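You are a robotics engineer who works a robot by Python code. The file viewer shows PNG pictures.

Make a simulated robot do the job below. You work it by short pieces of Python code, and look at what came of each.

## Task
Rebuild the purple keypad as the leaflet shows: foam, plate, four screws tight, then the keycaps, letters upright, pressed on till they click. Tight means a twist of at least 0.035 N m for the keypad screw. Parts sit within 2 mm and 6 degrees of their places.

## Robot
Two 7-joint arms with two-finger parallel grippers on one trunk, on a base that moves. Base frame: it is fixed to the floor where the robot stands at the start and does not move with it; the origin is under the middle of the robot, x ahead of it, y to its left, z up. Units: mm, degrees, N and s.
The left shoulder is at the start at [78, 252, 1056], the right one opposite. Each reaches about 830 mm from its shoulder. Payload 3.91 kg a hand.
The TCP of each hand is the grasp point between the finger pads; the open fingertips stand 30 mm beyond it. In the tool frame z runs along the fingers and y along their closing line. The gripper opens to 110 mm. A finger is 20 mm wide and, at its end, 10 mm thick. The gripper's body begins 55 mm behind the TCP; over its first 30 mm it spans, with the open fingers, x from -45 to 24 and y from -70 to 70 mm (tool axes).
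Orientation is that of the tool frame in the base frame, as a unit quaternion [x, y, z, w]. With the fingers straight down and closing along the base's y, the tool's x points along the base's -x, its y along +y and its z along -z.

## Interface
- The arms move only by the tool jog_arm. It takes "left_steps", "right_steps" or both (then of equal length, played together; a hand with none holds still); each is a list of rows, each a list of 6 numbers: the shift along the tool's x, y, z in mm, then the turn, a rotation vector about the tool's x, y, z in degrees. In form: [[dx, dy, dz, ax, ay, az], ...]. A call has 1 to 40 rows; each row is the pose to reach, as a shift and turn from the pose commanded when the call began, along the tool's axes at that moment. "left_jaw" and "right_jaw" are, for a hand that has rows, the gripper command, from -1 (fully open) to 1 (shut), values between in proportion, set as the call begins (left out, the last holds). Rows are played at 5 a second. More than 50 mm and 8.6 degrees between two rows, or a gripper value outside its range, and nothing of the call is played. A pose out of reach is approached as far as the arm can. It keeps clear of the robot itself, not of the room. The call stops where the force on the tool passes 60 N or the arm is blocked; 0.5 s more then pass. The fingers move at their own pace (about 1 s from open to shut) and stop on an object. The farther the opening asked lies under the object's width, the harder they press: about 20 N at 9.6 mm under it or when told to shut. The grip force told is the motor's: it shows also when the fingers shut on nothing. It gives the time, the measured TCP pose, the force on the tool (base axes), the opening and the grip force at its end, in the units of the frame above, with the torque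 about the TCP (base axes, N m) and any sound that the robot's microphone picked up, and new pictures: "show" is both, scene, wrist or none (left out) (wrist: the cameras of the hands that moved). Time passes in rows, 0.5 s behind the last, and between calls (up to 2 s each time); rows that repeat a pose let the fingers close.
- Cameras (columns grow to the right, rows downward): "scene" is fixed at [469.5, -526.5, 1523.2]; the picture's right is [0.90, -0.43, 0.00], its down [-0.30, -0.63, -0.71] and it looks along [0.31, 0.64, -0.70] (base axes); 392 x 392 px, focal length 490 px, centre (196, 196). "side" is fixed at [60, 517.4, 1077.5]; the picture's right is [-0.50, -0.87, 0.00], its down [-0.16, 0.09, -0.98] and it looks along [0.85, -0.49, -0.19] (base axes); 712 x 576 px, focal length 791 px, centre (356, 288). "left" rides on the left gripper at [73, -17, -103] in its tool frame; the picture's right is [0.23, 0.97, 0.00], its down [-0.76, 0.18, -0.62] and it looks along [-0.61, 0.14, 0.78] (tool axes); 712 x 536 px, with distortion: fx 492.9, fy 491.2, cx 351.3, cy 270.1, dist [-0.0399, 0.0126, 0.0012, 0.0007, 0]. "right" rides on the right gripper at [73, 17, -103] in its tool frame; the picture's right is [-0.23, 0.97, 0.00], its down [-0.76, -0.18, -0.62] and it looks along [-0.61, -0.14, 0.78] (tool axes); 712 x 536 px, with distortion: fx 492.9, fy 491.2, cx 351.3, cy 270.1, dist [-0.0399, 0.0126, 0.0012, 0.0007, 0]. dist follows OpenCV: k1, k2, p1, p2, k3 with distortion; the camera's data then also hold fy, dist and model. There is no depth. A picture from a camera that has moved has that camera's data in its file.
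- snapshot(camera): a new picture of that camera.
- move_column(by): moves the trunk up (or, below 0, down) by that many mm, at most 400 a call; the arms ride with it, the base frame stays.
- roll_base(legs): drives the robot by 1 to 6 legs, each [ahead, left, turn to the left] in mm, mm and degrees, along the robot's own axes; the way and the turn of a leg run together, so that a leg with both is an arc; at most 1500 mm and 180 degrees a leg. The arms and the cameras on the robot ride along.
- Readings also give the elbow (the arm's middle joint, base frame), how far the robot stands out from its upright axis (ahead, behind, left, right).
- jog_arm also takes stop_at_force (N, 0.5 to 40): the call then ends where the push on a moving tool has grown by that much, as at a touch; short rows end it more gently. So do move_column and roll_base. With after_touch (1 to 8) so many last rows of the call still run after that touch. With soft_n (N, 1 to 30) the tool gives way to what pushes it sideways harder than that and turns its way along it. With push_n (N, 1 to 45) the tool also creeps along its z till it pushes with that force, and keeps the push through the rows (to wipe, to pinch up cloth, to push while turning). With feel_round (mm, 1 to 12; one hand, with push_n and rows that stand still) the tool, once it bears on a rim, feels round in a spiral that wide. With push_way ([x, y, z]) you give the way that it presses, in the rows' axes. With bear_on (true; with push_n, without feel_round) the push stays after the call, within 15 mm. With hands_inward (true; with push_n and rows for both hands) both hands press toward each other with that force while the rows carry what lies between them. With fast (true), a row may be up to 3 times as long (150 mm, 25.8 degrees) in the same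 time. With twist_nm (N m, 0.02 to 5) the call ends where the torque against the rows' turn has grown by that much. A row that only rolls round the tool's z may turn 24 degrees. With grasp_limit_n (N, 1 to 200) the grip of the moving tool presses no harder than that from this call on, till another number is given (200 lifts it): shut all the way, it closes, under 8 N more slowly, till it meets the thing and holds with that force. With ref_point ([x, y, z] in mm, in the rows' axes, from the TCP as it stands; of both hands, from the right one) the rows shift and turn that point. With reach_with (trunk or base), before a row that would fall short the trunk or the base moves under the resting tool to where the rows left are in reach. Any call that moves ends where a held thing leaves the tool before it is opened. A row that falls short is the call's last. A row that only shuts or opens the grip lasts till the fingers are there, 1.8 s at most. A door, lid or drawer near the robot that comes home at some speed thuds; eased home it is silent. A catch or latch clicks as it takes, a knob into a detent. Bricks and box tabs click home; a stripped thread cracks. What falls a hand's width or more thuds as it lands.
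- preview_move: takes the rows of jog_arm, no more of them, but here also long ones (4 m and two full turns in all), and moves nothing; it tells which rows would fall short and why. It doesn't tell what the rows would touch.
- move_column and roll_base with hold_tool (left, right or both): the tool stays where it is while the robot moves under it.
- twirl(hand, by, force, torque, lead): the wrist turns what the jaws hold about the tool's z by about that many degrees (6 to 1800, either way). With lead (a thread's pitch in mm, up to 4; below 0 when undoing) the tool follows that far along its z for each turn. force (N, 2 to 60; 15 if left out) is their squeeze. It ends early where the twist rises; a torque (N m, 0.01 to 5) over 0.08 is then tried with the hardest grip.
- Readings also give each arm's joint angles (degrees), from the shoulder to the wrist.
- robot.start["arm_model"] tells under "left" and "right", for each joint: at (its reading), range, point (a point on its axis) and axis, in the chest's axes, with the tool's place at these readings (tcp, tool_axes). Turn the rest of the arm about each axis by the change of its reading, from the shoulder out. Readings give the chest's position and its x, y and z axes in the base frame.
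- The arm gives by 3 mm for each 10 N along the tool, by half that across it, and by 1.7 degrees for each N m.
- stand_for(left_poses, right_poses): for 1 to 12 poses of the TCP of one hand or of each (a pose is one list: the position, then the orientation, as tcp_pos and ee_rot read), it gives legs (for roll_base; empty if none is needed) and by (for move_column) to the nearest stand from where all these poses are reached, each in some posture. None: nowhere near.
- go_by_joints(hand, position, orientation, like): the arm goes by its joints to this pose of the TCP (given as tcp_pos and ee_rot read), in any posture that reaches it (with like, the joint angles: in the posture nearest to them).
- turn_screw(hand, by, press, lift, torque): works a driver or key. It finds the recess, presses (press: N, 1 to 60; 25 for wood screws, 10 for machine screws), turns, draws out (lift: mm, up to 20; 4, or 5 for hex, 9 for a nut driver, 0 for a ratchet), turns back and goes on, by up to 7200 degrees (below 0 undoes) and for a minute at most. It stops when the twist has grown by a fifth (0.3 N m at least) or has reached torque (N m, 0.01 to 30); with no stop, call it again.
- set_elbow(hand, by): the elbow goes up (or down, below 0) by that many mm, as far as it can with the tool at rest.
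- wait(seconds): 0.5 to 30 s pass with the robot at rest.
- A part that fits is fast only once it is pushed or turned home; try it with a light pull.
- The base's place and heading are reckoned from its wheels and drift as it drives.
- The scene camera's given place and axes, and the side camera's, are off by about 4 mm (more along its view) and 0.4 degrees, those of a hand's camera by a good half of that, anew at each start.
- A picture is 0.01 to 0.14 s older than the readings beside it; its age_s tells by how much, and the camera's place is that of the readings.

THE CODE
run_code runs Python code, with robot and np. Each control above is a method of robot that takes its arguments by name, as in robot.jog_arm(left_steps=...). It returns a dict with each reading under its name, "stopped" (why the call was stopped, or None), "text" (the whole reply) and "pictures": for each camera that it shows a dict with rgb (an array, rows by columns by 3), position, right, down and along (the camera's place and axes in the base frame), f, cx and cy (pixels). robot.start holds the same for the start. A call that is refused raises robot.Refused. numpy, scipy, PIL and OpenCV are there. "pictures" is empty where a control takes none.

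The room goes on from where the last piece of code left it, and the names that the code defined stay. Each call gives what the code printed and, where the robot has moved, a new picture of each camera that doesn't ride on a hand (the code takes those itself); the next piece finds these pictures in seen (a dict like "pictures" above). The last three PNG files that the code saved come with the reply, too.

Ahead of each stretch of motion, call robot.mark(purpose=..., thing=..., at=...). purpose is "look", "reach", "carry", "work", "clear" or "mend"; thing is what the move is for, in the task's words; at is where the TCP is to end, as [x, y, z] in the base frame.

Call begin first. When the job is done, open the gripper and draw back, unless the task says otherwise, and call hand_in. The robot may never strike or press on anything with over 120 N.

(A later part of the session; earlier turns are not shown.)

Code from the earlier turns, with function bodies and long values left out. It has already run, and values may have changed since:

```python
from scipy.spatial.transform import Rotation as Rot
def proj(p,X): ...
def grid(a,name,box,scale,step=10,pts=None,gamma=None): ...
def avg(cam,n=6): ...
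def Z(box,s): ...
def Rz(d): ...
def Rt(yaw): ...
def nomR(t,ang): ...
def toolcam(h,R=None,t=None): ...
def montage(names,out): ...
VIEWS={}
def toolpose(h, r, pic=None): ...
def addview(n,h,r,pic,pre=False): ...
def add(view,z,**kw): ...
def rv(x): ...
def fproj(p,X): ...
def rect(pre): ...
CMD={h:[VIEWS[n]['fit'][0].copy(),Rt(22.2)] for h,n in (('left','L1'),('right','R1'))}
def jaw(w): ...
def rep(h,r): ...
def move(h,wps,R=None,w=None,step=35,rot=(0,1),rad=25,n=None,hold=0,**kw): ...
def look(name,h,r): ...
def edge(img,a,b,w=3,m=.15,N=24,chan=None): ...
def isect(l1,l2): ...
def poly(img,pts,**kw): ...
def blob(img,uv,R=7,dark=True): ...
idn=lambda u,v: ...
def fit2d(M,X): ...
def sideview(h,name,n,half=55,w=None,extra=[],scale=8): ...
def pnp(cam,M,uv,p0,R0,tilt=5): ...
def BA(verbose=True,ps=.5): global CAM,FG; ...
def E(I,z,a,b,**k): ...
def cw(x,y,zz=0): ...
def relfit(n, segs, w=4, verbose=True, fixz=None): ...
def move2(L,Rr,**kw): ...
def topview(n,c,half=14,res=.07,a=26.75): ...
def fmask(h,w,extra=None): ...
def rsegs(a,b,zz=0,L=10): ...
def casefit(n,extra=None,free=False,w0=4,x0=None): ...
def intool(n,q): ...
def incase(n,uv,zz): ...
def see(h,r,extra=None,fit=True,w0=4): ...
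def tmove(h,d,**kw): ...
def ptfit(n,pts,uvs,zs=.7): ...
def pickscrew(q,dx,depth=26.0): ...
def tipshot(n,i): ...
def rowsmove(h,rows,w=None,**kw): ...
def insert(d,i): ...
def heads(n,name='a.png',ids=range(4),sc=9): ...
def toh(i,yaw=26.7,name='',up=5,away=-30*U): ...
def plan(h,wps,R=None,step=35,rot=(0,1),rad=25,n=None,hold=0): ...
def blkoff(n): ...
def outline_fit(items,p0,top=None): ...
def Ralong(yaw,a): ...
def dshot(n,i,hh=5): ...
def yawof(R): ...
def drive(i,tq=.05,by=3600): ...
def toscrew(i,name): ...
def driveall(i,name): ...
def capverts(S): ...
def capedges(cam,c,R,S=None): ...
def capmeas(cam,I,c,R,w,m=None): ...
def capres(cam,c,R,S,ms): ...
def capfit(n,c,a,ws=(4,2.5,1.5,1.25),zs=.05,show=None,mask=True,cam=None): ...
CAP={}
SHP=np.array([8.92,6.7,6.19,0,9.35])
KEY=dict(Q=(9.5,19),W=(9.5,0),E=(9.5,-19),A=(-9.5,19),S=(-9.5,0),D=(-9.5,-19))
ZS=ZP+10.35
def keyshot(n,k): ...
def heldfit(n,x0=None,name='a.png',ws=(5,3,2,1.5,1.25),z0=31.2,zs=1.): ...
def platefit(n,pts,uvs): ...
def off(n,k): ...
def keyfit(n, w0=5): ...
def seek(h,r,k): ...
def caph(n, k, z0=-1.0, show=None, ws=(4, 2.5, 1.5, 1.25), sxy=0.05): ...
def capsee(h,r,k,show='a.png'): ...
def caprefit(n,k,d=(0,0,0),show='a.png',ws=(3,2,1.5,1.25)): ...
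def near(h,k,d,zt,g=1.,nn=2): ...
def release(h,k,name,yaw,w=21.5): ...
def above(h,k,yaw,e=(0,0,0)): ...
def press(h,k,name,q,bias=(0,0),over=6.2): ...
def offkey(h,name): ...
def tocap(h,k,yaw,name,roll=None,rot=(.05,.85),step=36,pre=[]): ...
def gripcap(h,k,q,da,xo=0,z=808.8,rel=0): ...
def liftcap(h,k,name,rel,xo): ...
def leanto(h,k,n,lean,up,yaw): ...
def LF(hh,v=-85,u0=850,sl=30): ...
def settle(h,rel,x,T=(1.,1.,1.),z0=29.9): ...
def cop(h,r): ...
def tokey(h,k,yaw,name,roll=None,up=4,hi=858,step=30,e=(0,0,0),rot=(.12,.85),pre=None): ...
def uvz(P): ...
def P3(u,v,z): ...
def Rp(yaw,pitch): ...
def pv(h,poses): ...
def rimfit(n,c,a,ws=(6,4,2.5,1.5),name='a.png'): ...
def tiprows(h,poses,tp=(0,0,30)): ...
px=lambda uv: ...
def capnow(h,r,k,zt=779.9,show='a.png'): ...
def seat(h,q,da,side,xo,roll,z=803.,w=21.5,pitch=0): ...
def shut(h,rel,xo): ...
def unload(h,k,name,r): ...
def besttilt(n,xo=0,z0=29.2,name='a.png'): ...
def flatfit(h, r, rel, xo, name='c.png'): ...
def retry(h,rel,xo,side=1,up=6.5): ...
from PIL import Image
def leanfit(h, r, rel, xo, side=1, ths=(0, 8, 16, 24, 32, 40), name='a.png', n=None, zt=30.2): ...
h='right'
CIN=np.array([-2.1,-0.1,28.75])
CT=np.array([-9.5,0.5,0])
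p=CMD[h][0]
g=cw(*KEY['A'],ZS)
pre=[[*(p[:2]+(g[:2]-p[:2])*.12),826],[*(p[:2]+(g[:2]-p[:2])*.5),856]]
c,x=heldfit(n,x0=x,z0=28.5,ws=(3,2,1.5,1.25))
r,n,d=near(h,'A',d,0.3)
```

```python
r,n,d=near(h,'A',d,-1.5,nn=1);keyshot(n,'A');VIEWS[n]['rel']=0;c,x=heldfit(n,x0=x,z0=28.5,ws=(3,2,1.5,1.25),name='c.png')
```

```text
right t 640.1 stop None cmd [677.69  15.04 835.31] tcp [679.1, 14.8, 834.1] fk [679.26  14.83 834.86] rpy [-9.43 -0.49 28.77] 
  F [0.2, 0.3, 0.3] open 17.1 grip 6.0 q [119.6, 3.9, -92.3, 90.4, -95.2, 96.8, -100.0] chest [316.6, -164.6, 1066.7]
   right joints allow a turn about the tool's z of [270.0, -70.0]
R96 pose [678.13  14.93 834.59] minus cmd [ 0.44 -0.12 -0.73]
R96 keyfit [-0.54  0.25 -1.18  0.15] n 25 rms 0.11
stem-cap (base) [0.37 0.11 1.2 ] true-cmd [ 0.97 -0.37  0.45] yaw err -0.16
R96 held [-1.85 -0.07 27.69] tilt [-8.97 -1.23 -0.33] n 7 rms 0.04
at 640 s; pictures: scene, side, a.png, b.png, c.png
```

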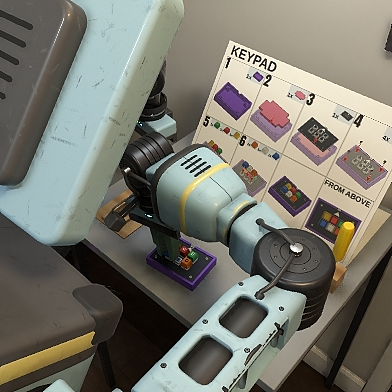

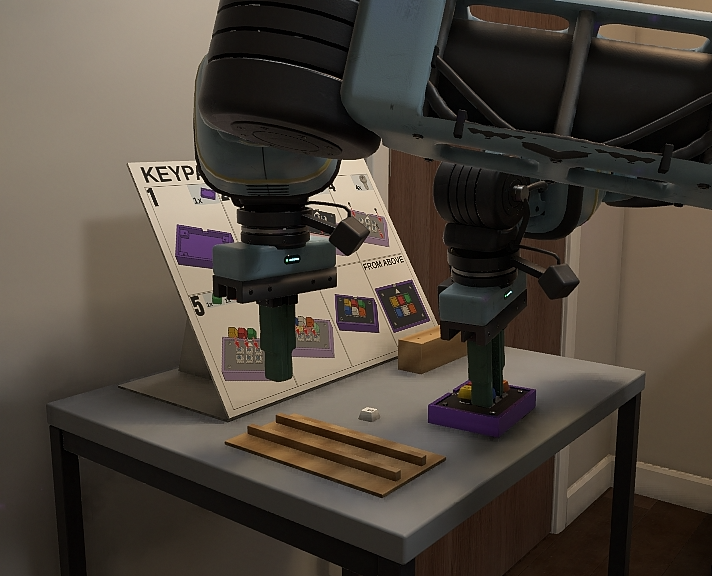

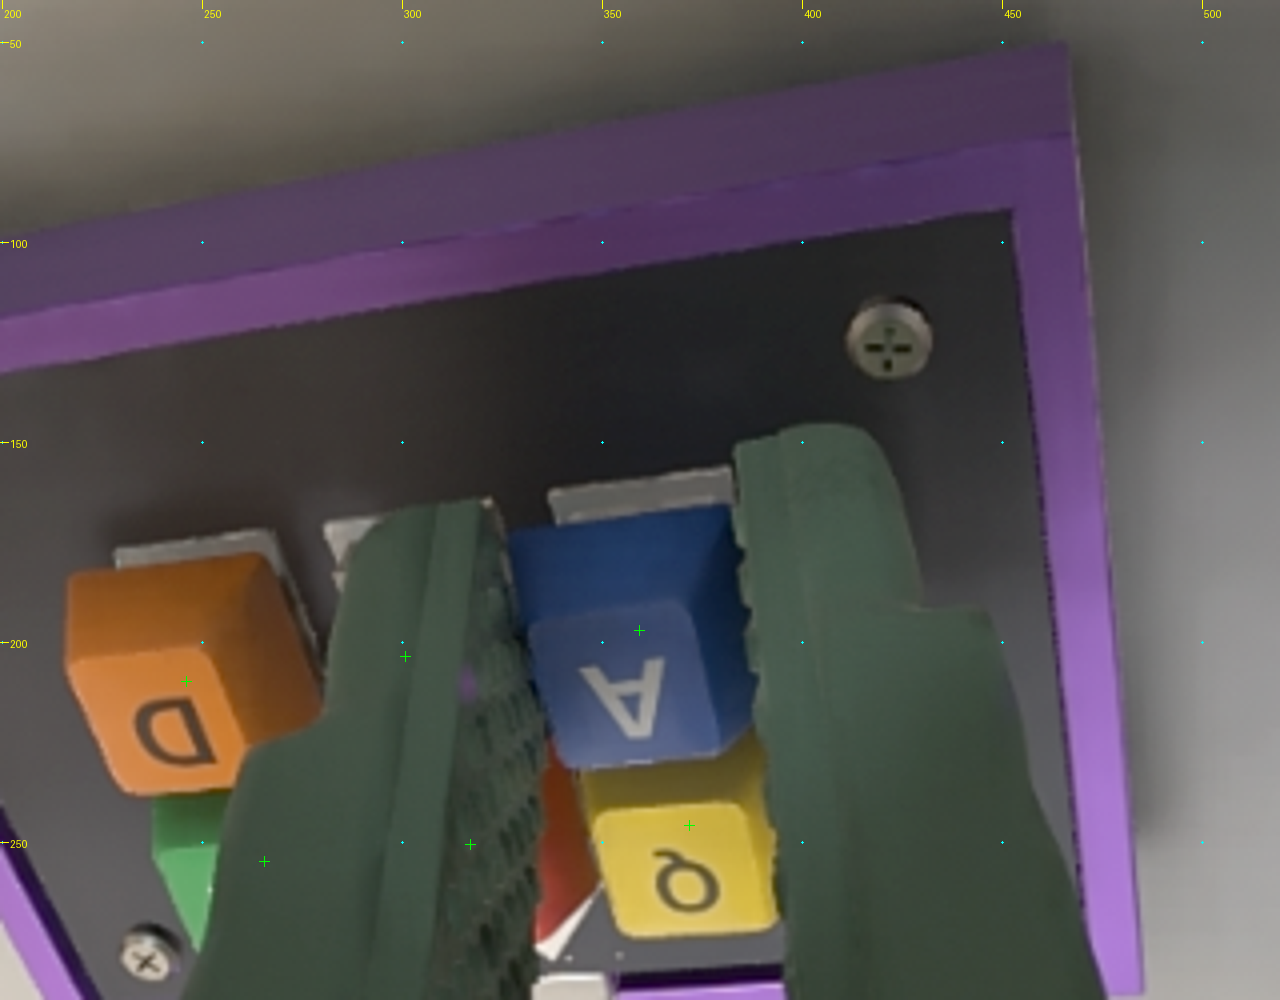

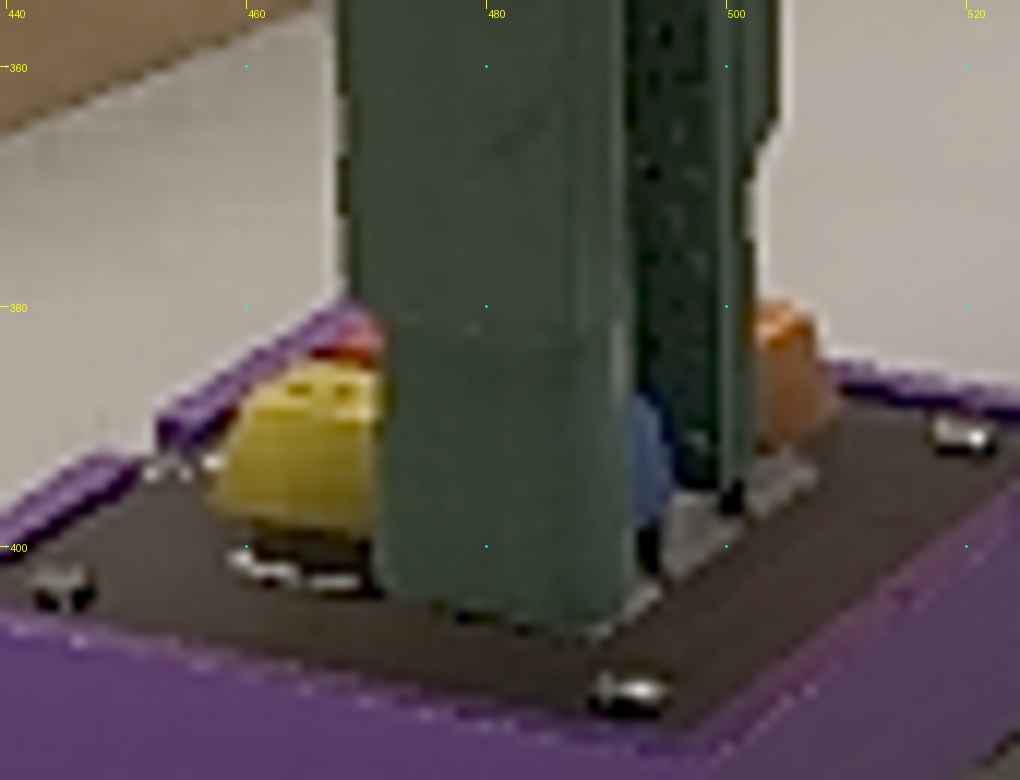

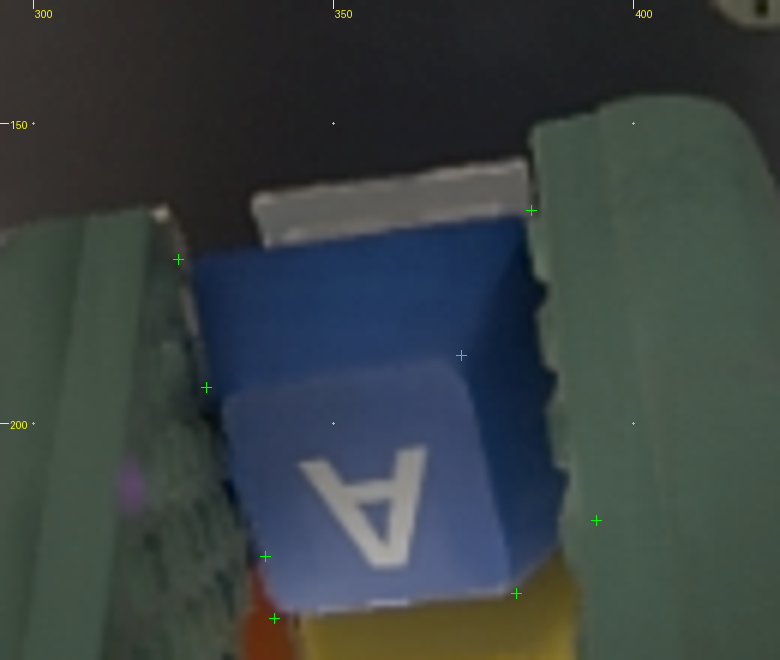

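```python
r,n=release(h,'A','blue keycap A',28.9,w=21)
```

```text
right t 641.1 stop None cmd [677.69  15.04 835.31] tcp [678.9, 15.0, 834.3] fk [679.17  15.17 835.4 ] rpy [-9.38 -0.5  28.77] 
  F [0.0, 0.6, -0.7] open 22.3 grip 0.1 q [119.6, 3.9, -92.2, 90.4, -95.2, 96.8, -100.0] chest [316.6, -164.6, 1066.7]
   left_mean force [0.09, 0.18, 0.16]
   right_mean force [-0.22, 0.38, 0.36]
   right joints allow a turn about the tool's z of [270.0, -70.0]
R97 pose [677.99  15.17 834.9 ] minus cmd [ 0.3   0.12 -0.42]
R97 keyfit [-0.49  0.22 -0.43  0.24] n 24 rms 0.12
R97 A lower edge over stem top -2.35 xy [-0.01  0.02] yaw 0.0 n 10 rms 0.23
R97 A lower edge over stem top -1.24 xy [-0.68  0.29] yaw -0.0 n 10 rms 0.16
at 641 s; pictures: scene, side, c.png
```

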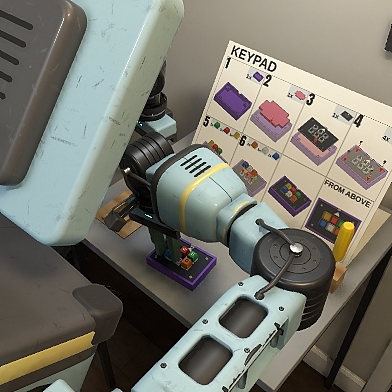

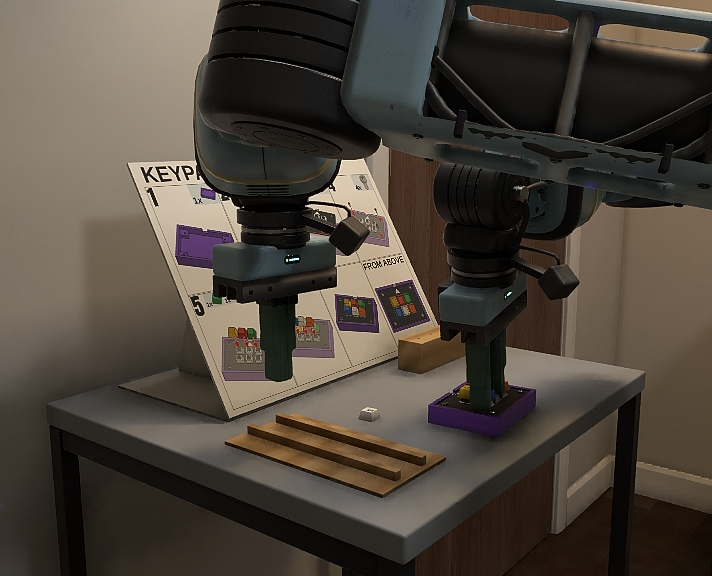

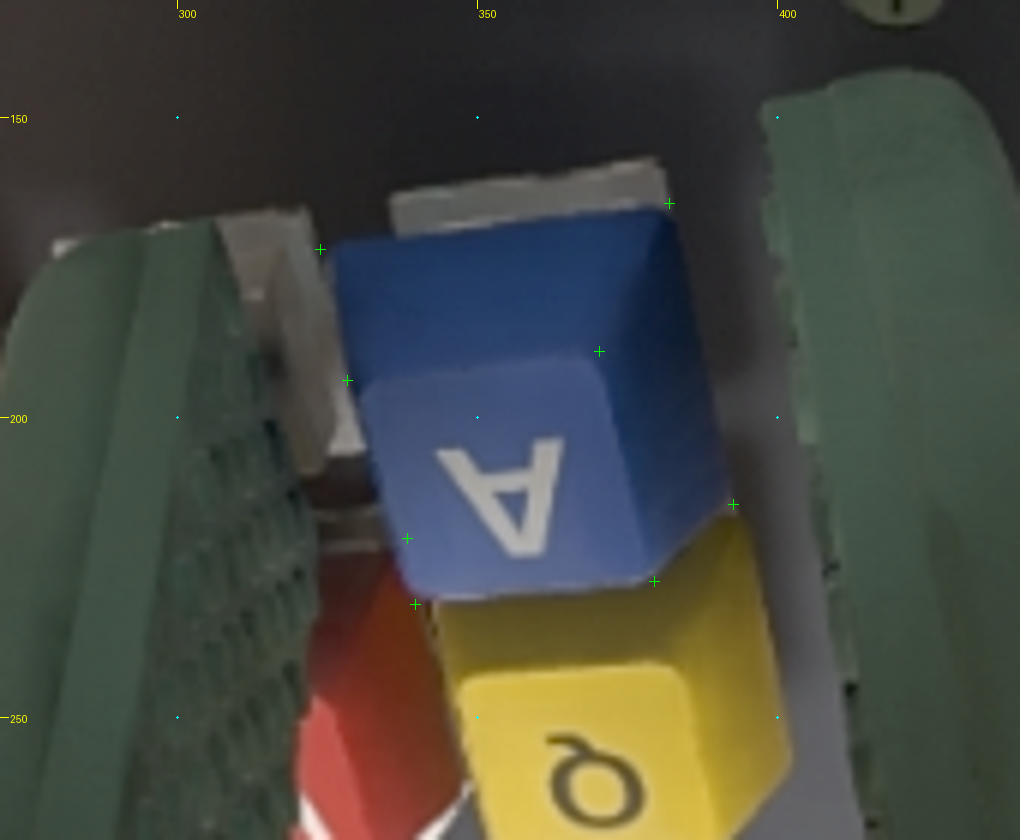

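```python
r,n,q=above(h,'A',28.9,e=(-1.2,0,0))
```

```text
right t 642.1 stop None cmd [682.23  11.73 851.39] tcp [685.0, 11.6, 851.6] fk [685.1   11.31 852.05] rpy [ 0.17 -0.26 28.8 ] 
  F [-0.2, 0.5, 0.6] open 22.3 grip 0.0 q [118.5, 10.0, -87.6, 94.9, -94.1, 91.8, -101.8] chest [316.7, -164.7, 1066.7]
   right joints allow a turn about the tool's z of [280.0, -70.0]
R98 pose [684.31  11.49 851.64] minus cmd [ 2.08 -0.24  0.26]
R98 keyfit [ 1.    0.43 -0.7   0.08] n 27 rms 0.15
R98 A lower edge over stem top -2.28 xy [-0.02 -0.02] yaw -0.3 n 10 rms 0.25
R98 A lower edge over stem top -1.06 xy [-0.64  0.09] yaw -0.3 n 10 rms 0.18
key in tool [-0.25  0.41 34.36]
at 642 s; pictures: scene, side, a.png, b.png
```

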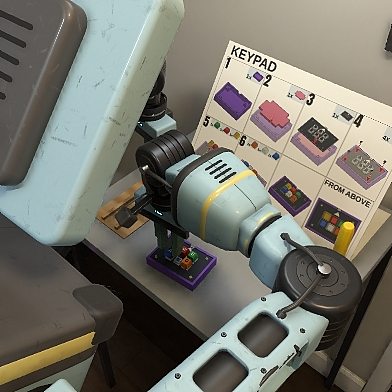

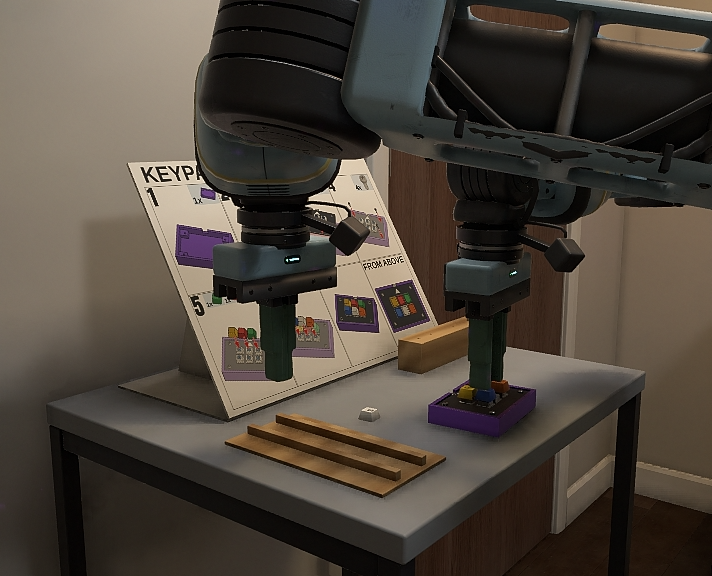

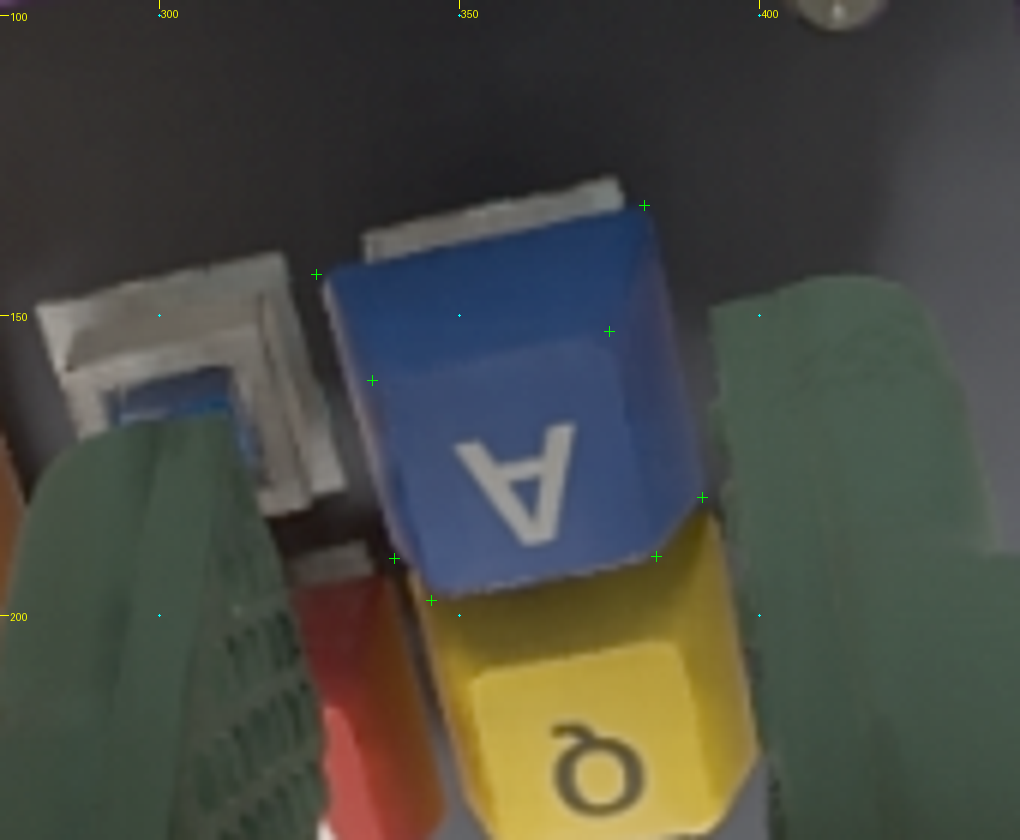

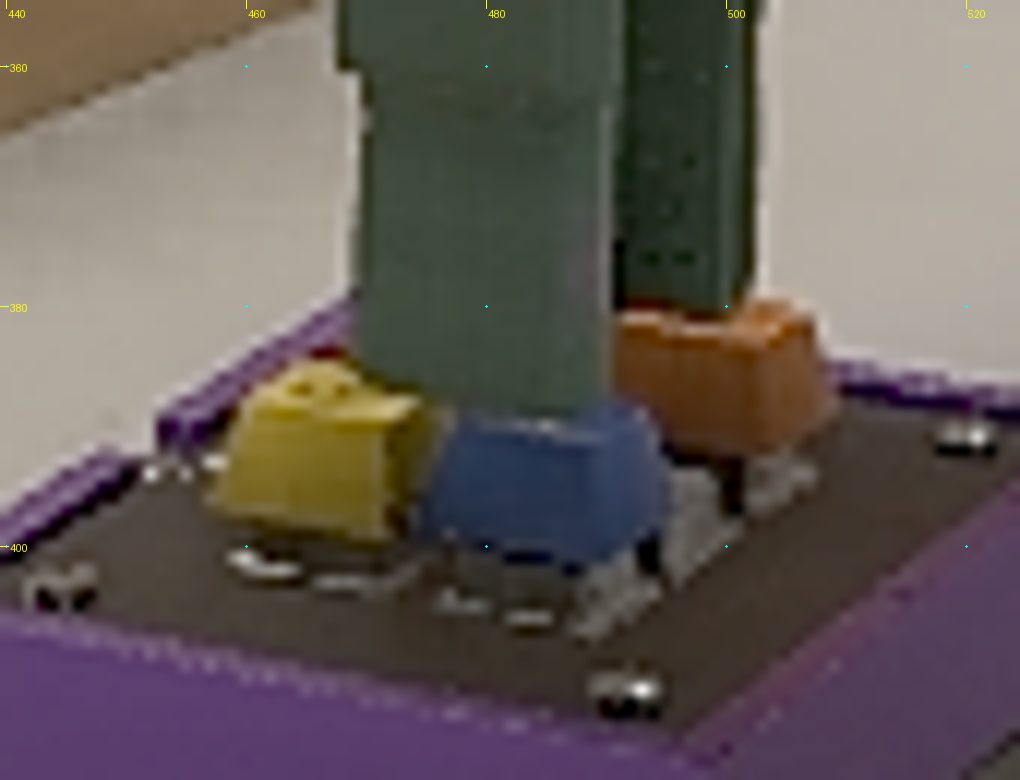

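```python
r,n=press(h,'A','blue keycap A',q,bias=(-1.2,0),over=5.8)
```

```text
right t 643.0 stop None cmd [681.19  11.54 851.39] tcp [683.6, 11.3, 849.5] fk [683.17  11.66 850.81] rpy [-0.01  0.12 28.81] 
  F [0.0, -0.2, 0.0] open 0.9 grip 0.1 q [118.4, 9.7, -87.7, 94.7, -93.9, 92.0, -101.7] chest [316.6, -164.6, 1066.7]
   right joints allow a turn about the tool's z of [280.0, -70.0]
right t 645.0 stop None cmd [681.19  11.54 833.83] tcp [682.1, 12.6, 840.6] fk [681.78  11.91 841.17] rpy [ 0.01 -0.05 28.83] 
  F [-0.6, -2.4, 15.1] open 0.9 grip 0.0 q [117.4, 9.6, -88.4, 94.5, -95.0, 91.1, -101.8] chest [315.3, -165.4, 1067.6]
   right joints allow a turn about the tool's z of [280.0, -70.0]
   heard snap, click
R99 pose [681.67  12.32 840.45] minus cmd [0.48 0.78 6.62]
R99 keyfit [ 0.04  0.34 -0.25  0.19] n 33 rms 0.22
key in tool [-1.37 -1.12 22.71]
at 645 s; pictures: scene, side, a.png, b.png
```

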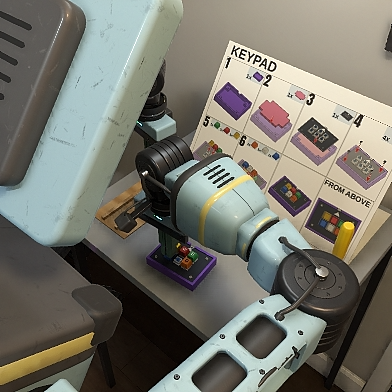

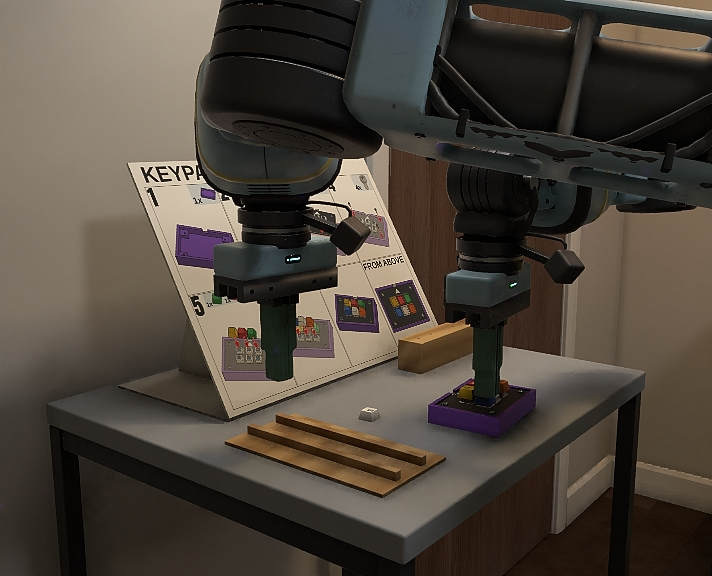

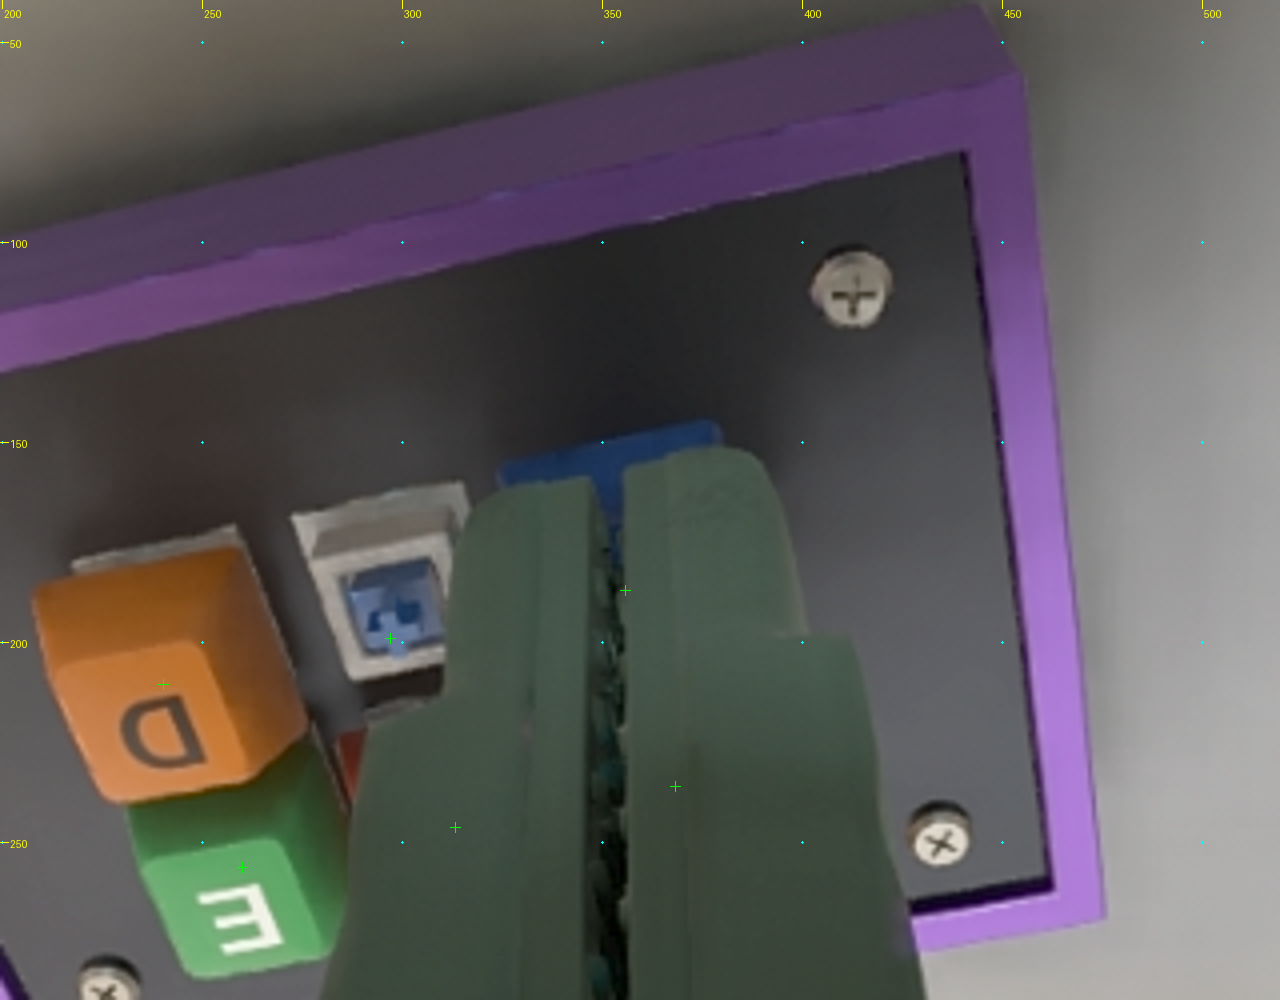

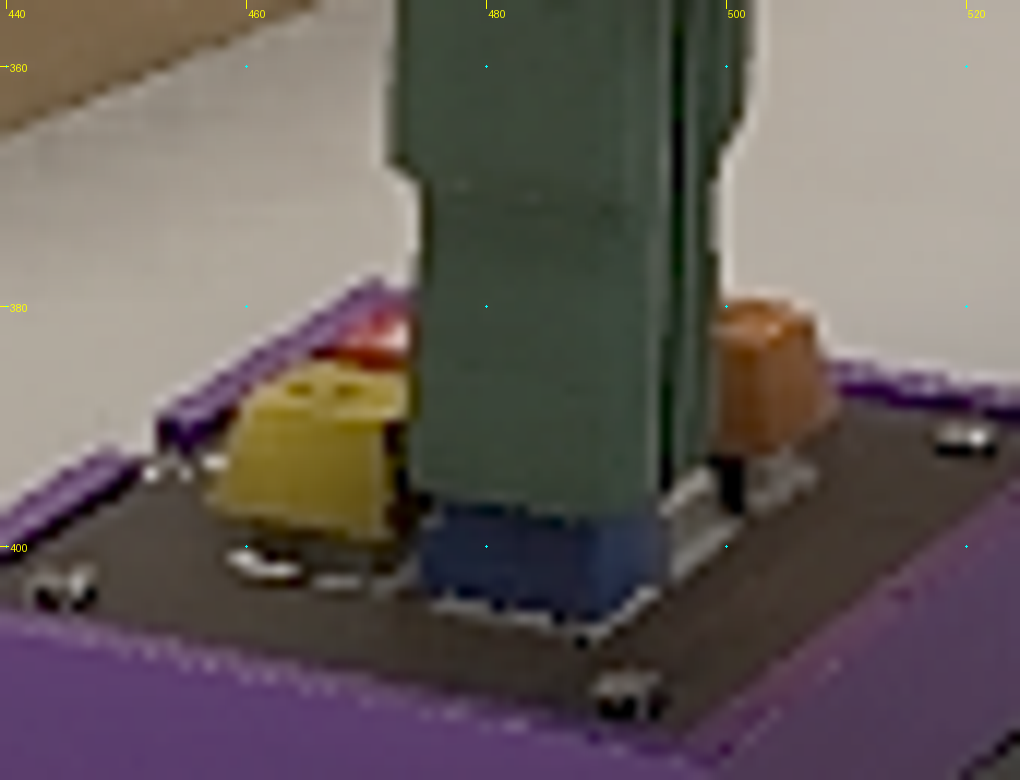

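```python
r=offkey(h,'blue keycap A')
n=see(h,r,fit=False);keyfit(n)
for k in 'ADE':caph(n,k,z0=-3)
def pv2(h,poses):
    # poses: (p, yaw unwrapped from the present yaw, lean rotvec)
    p0,R0=CMD[h];y0=yawof(R0);rows=[]
    for p,y,lean in poses:
        R=Rt(y)@rv(lean);w=Rot.from_matrix(R0.T@R).as_rotvec(degrees=True);a=np.linalg.norm(w)
        if abs(y-y0)>180:w=w/a*(a-360)
        rows.append([float(x) for x in np.r_[R0.T@(np.array(p)-p0),w]])
    return robot.preview_move(**{h+'_steps':rows})['text'][:700]
cS=CAP['S'][0];R=Rt(-241.1)@rv([12,0,0]);g=cw(*KEY['S'],ZS+2)-R@[0,0,28.5]
print(robot.start['arm_model']['right'])
for hh in('right','left'):
    print(hh,pv2(hh,[(cS+[0,0,80],-61.3,[0,0,0]),(cS+[0,0,30],-61.3,[0,0,0]),(cS+[0,0,70],-150,[0,0,0]),(g+[0,0,20],-241.1,[12,0,0]),(g,-241.1,[12,0,0]),(cw(*KEY['S'],ZS+42),-241.1,[0,0,0])]))
```

```text
right t 645.8 stop None cmd [681.19  11.54 857.83] tcp [683.2, 10.3, 857.8] fk [682.15  11.76 857.94] rpy [-0.04  0.15 28.79] 
  F [0.9, 0.0, 0.3] open 0.9 grip 0.0 q [118.9, 9.7, -87.1, 94.7, -93.3, 92.6, -101.8] chest [315.4, -164.6, 1066.8]
   right joints allow a turn about the tool's z of [280.0, -70.0]
R100 pose [682.17  11.24 857.55] minus cmd [ 0.98 -0.3  -0.27]
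R100 keyfit [-0.39 -0.36  1.68  0.17] n 33 rms 0.17
R100 A lower edge over stem top -4.79 xy [-0.01 -0.  ] yaw 6.7 n 3 rms 0.59
R100 D lower edge over stem top -3.73 xy [0.01 0.06] yaw -0.7 n 12 rms 0.4
R100 E lower edge over stem top -3.37 xy [0.02 0.03] yaw -3.7 n 7 rms 0.35
{'at': [134.31, 37.79, -67.6, 116.31, -67.23, 111.49, -95.23], 'range': [[-66.0, 170.0], [-23.0, 147.0], [-147.0, 147.0], [2.0, 144.0], [-164.0, 164.0], [-115.0, 115.0], [-172.0, 172.0]], 'point': [[20.0, -182.0, 0.0], [20.0, -252.0, 0.0], [76.5, -313.2, 55.1], [212.4, -434.0, 203.8], [217.1, -349.7, 262.3], [190.8, -156.1, 336.4], [220.4, -156.1, 290.0]], 'axis': [[0.0, -1.0, 0.0], [0.6985, 0.0, -0.7156], [0.5656, -0.6127, 0.552], [-0.8129, -0.3011, 0.4986], [-0.1259, 0.9266, 0.3544], [-0.839, 0.0912, -0.5364], [0.5387, 0.0001, -0.8425]], 'slides': [False, False, False, False, False, False, False], 'tcp': [293.1, -156.1, 176.3], 'tool_axes': [[-0.8425, 0.0001, -0.5387], [0.0001, 1.0, 0.0001], [0.5387, 0.0001, -0.8425]]}
right every row is in reach
left left hand would fall short: row 4, 5, 6 (row 4: the arm would meet the other arm; short by 107.0 mm and 74.0 degrees; the last pose is in reach with the trunk moved by 150.0 mm; with reach_with the robot looks for a place from which the rows are in reach)
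at 646 s; pictures: scene, side
```

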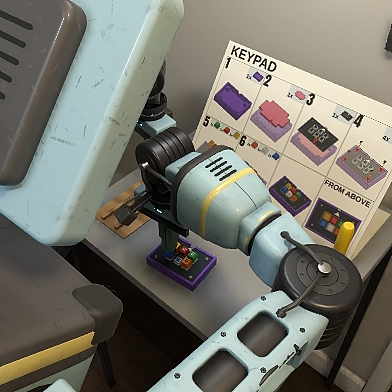

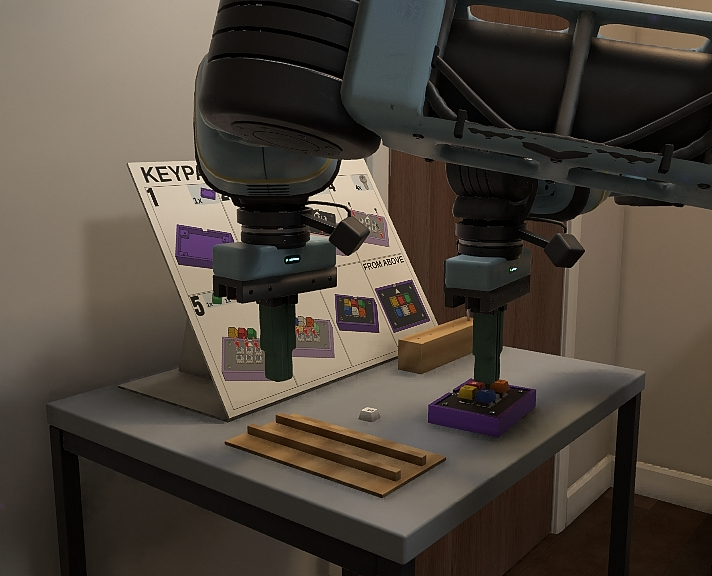

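```python
for y in(-245,-250,-256):
    R=Rt(y)@rv([14,0,0]);g=cw(*KEY['S'],ZS+2)-R@[0,0,28.5]
    print(y,pv2('right',[(cS+[0,0,80],-61.3,[0,0,0]),(cS+[0,0,30],-61.3,[0,0,0]),(cS+[0,0,70],-150,[0,0,0]),(g+[0,0,20],y,[14,0,0]),(g,y,[14,0,0])]))
print(uvz(CMD['left'][0]),uvz(cS),uvz(CMD['right'][0]))
gl=P3(700,45,930);print(gl,pv('left',[(gl,Rt(22))]))
sc=avg('scene');u_=proj(CAM['scene'],cS+[0,0,5])[0].astype(int);grid(sc['rgb'],'a.png',(u_[0]-20,u_[1]-20,u_[0]+20,u_[1]+20),20,step=10,pts=proj(CAM['scene'],cS+capverts(SHP)@Rz(CAP['S'][1]).T))
# earlier hand pictures that show the white cap
o=[]
for nm,v in VIEWS.items():
    try:
        u_=proj(CAM[nm],cS+[0,0,9])[0];dd=np.linalg.norm(CAM[nm]['position']-cS)
        if 30<u_[0]<680 and 30<u_[1]<290:o.append((round(dd),nm,u_.astype(int)))
    except Exception as e:pass
print(sorted(o,key=lambda t:t[0])[:12])
```

```text
-245 every row is in reach
-250 every row is in reach
-256 right hand would fall short: row 4, 5 (row 4: joint 6, 7 at its end (1 is at the shoulder); short by 9.0 mm and 6.0 degrees; another posture of the arm reaches the last pose; with reach_with the robot looks for a place from which the rows are in reach)
[765.  -72.   94.2] [ 740.2 -180.4    0. ] [ 635.9 -244.5   77.1]
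[ 632.17  303.95 1709.9 ] left hand would fall short: row 1 (row 1: joint 1, 6 at its end (1 is at the shoulder); short by 474.0 mm and 4.0 degrees; no clear posture reaches the last pose from here; with reach_with the robot looks for a place from which the rows are in reach)
[(161, 'L32', array([ 69, 152])), (162, 'L29', array([ 70, 153])), (162, 'L30', array([ 71, 152])), (164, 'L33', array([ 76, 143])), (167, 'L31', array([ 79, 145])), (172, 'L28', array([ 93, 122])), (185, 'L48', array([236,  44])), (192, 'L8', array([64, 32])), (194, 'L39', array([675,  75])), (196, 'L34', array([667,  67])), (198, 'L37', array([651,  61])), (199, 'L36', array([651,  59]))]
at 646 s; pictures: scene, side, a.png
```

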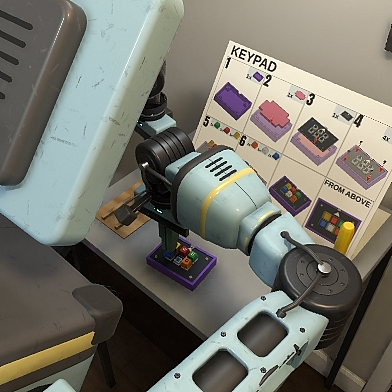

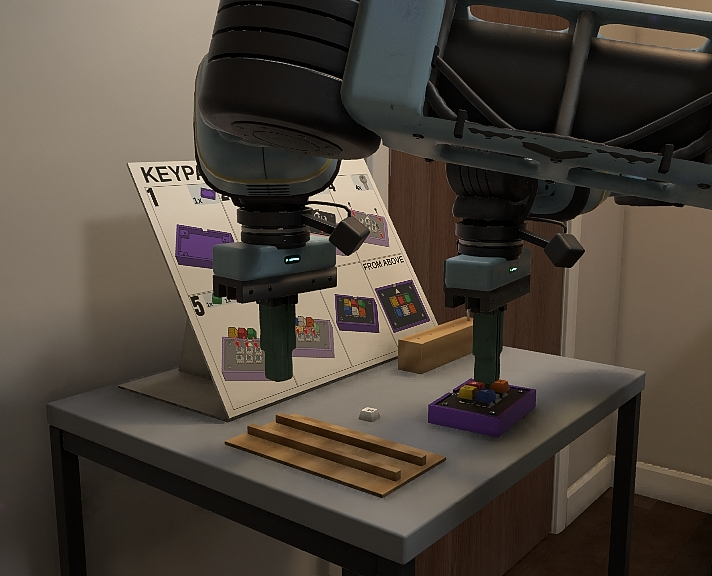

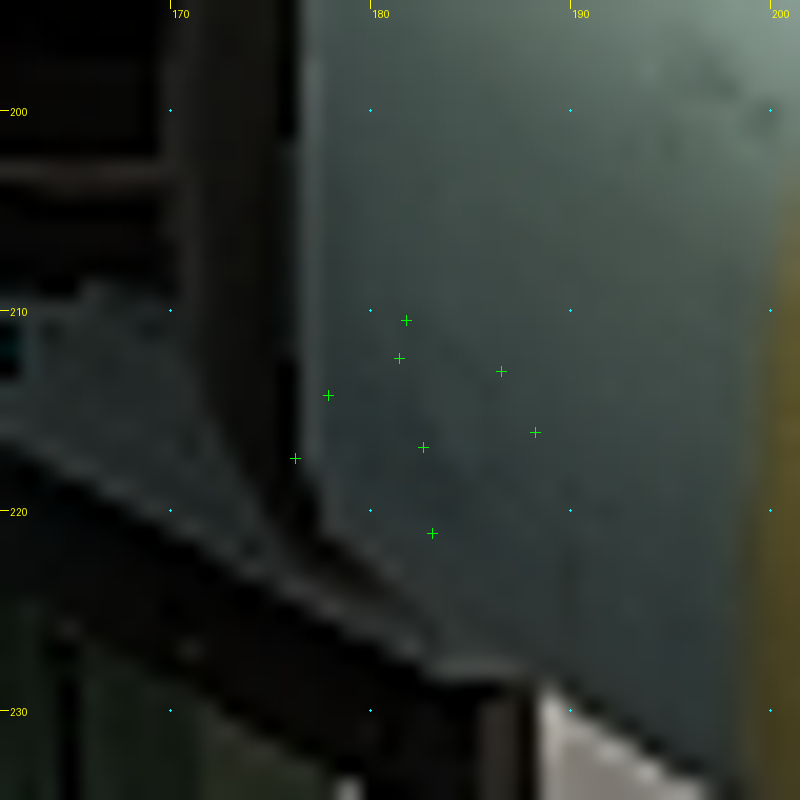

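```python
gl=P3(700,45,130);t=pv('left',[(gl,Rt(22))]);print(gl,t)
assert 'every row' in t
robot.mark(purpose='reach',thing='white keycap S',at=list(cS+[0,0,29.2]))
p=CMD['right'][0]
r=move2(dict(wps=[gl],R=Rt(22),w=70,step=36),dict(wps=[[*(p[:2]*.3+cS[:2]*.7),862],cS+[0,0,62],cS+[0,0,44]],R=Rt(-61.3),w=24,step=30,rad=22,rot=(0,.9),hold=1))
h='right';n=see(h,r,fit=False);q,da=caprefit(n,'S',ws=(5,4,3,2,1.5,1.25))
Image.fromarray(VIEWS[n]['rgb']).save('b.png')
```

```text
[632.17 303.95 909.9 ] every row is in reach
left t 648.6 stop None cmd [632.17 303.95 909.9 ] tcp [633.2, 301.4, 910.2] fk [634.43 301.9  910.06] rpy [-0.19 -0.02 21.99] 
  F [0.0, 0.2, 0.4] open 69.5 grip 0.1 q [143.8, 53.1, -111.1, 99.5, 101.8, -84.0, 43.2] chest [316.6, -164.5, 1065.9]
   left joints allow a turn about the tool's z of [210.0, -130.0]
   right joints allow a turn about the tool's z of [210.0, -130.0]
right t 648.6 stop None cmd [753.85 110.04 824.7 ] tcp [755.1, 110.0, 821.3] fk [755.13 110.23 822.97] rpy [ -0.32  -0.09 -60.95] 
  F [0.4, -0.2, 0.2] open 23.8 grip 0.1 q [116.3, -9.6, -87.1, 52.0, -97.2, 89.5, -35.3] chest [316.6, -164.5, 1065.9]
   left joints allow a turn about the tool's z of [210.0, -130.0]
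   right joints allow a turn about the tool's z of [210.0, -130.0]
R101 pose [755.09 110.01 822.56] minus cmd [ 1.25 -0.03 -2.14]
R101 cap [753.83 111.42 780.69] 208.9 n 12 rms 0.3
cap in tool [ 1.91 -0.19 41.87] dyaw -0.13710815977486845
Traceback (most recent call last):
  File "code177", line 7, in <module>
    Image.fromarray(VIEWS[n]['rgb']).save('b.png')
    ~~~~~~~~~~~~~~~^^^^^^^^^^^^^^^^^
TypeError: Cannot handle this data type: (1, 1, 3), <f8
at 649 s; pictures: scene, side, a.png
```

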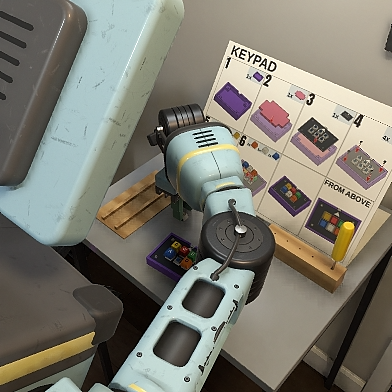

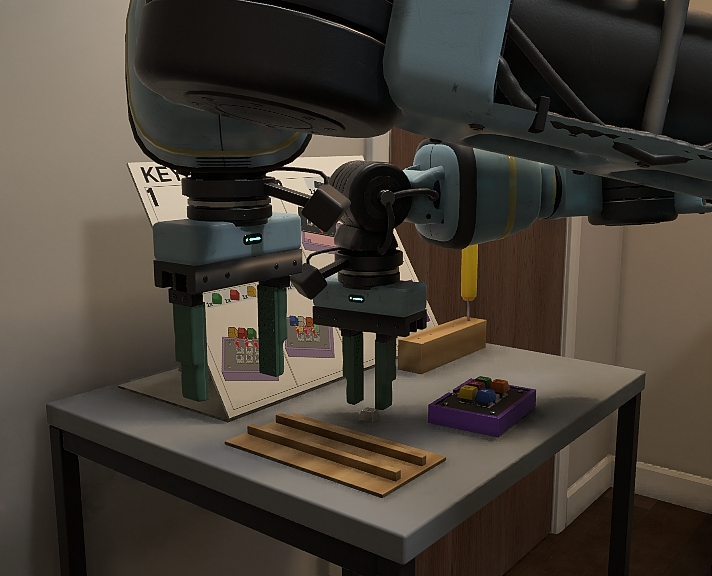

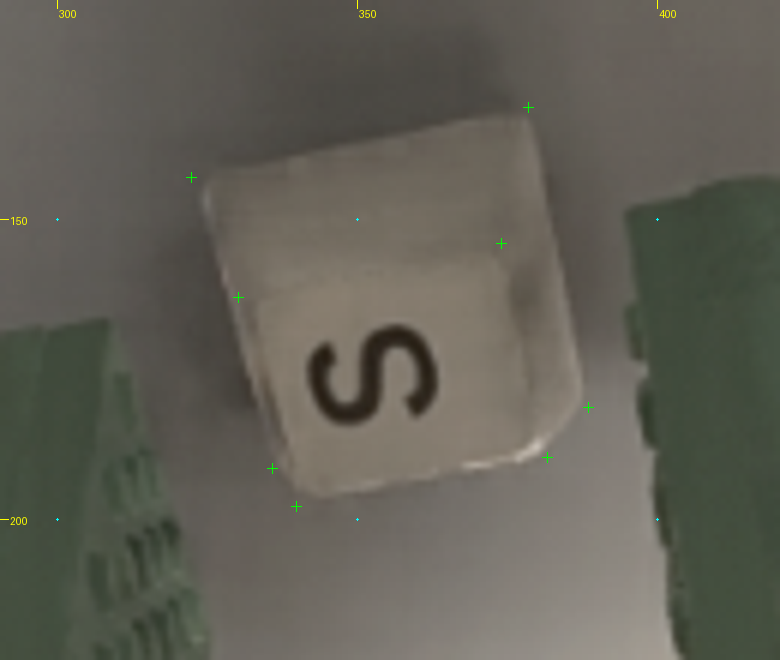

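```python
r,cp=seat(h,q,0,1,0,0,z=804.,w=21.3)
n,x=leanfit(h,r,90,0,ths=(0,4))
```

```text
right t 650.3 stop None cmd [751.54 110.95 804.  ] tcp [750.8, 111.7, 810.1] fk [752.16 111.05 811.  ] rpy [ -0.02   0.03 -61.41] 
  F [1.1, -1.5, 14.8] open 21.1 grip 0.1 q [115.0, -9.9, -87.8, 51.8, -98.0, 88.1, -34.7] chest [316.1, -165.7, 1067.6]
   left_mean force [-0.02, 0.23, -0.29]
   right_mean force [0.53, -1.18, 14.63]
   right joints allow a turn about the tool's z of [210.0, -130.0]
  centre of pressure (tool) [-2.25 -7.93]
R102 pose [751.17 111.18 810.16] minus cmd [-0.36  0.23  6.16]
R102 x, low edge y, tilt, yaw, dz [-1.4  -8.24  0.09 -0.06 -0.25] score [np.float64(0.51), np.float64(0.51), np.float64(0.51), np.float64(0.65)] tilts [np.float64(0.1), np.float64(0.1), np.float64(0.1), np.float64(-0.3)] high edge y 9.6 open 21.1
at 650 s; pictures: scene, side, a.png
```

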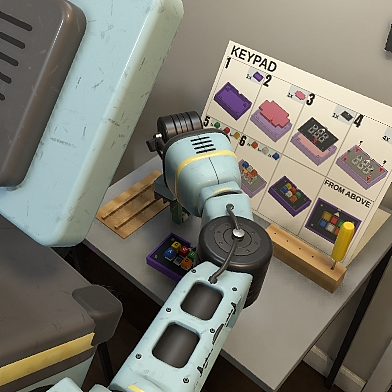

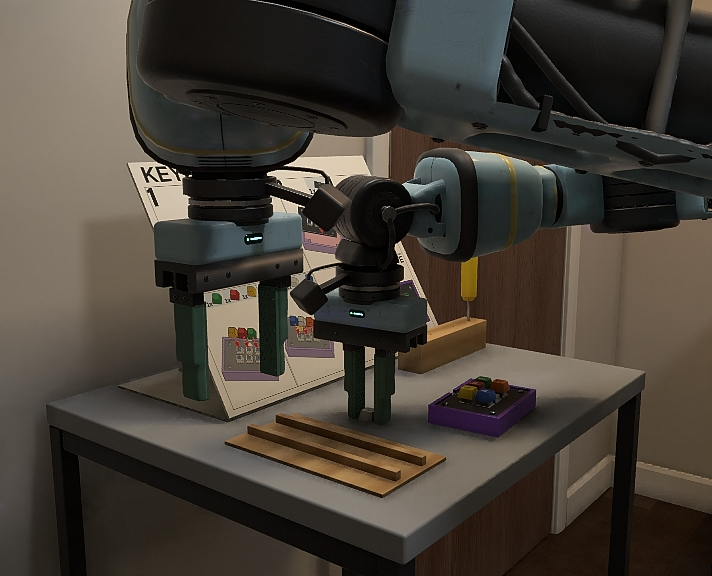

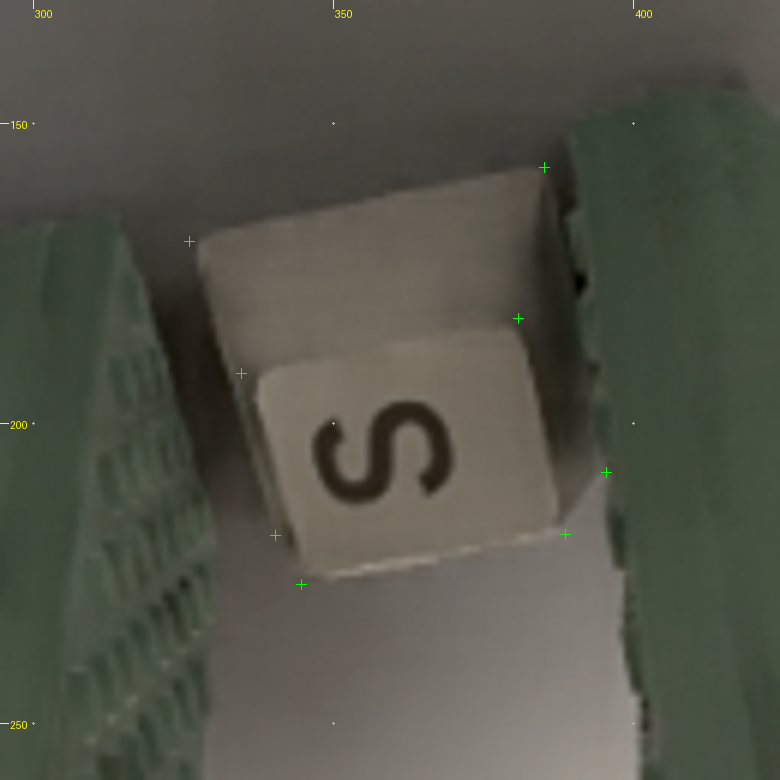

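```python
r,n,c,x=shut(h,90,-1.4)
```

```text
right t 650.9 stop None cmd [751.54 110.95 804.  ] tcp [750.6, 111.7, 810.1] fk [752.46 111.1  811.87] rpy [  0.03   0.03 -61.46] 
  F [0.0, -2.1, 14.2] open 17.4 grip 8.8 q [115.1, -9.9, -87.8, 51.8, -98.0, 88.1, -34.6] chest [316.0, -165.8, 1067.6]
   left_mean force [-0.01, 0.3, 0.34]
   right_mean force [0.5, -1.61, 14.46]
   right joints allow a turn about the tool's z of [210.0, -130.0]
  centre of pressure (tool) [-1.25 -6.6 ]
R103 pose [751.11 111.21 810.44] minus cmd [-0.42  0.26  6.44]
R103 held [-1.47 -0.02 28.29] tilt [-16.35   4.15   0.43] n 7 rms 0.18
R103 held [-1.55 -0.02 28.35] tilt [-3.92  4.44  7.12] n 8 rms 0.24
R103 held [-1.62  0.17 28.48] tilt [14.7   1.48 -1.56] n 7 rms 0.3
R103 held [-1.47 -0.02 28.29] tilt [-16.35   4.15   0.43] n 7 rms 0.18
at 651 s; pictures: scene, side, a.png, b.png
```

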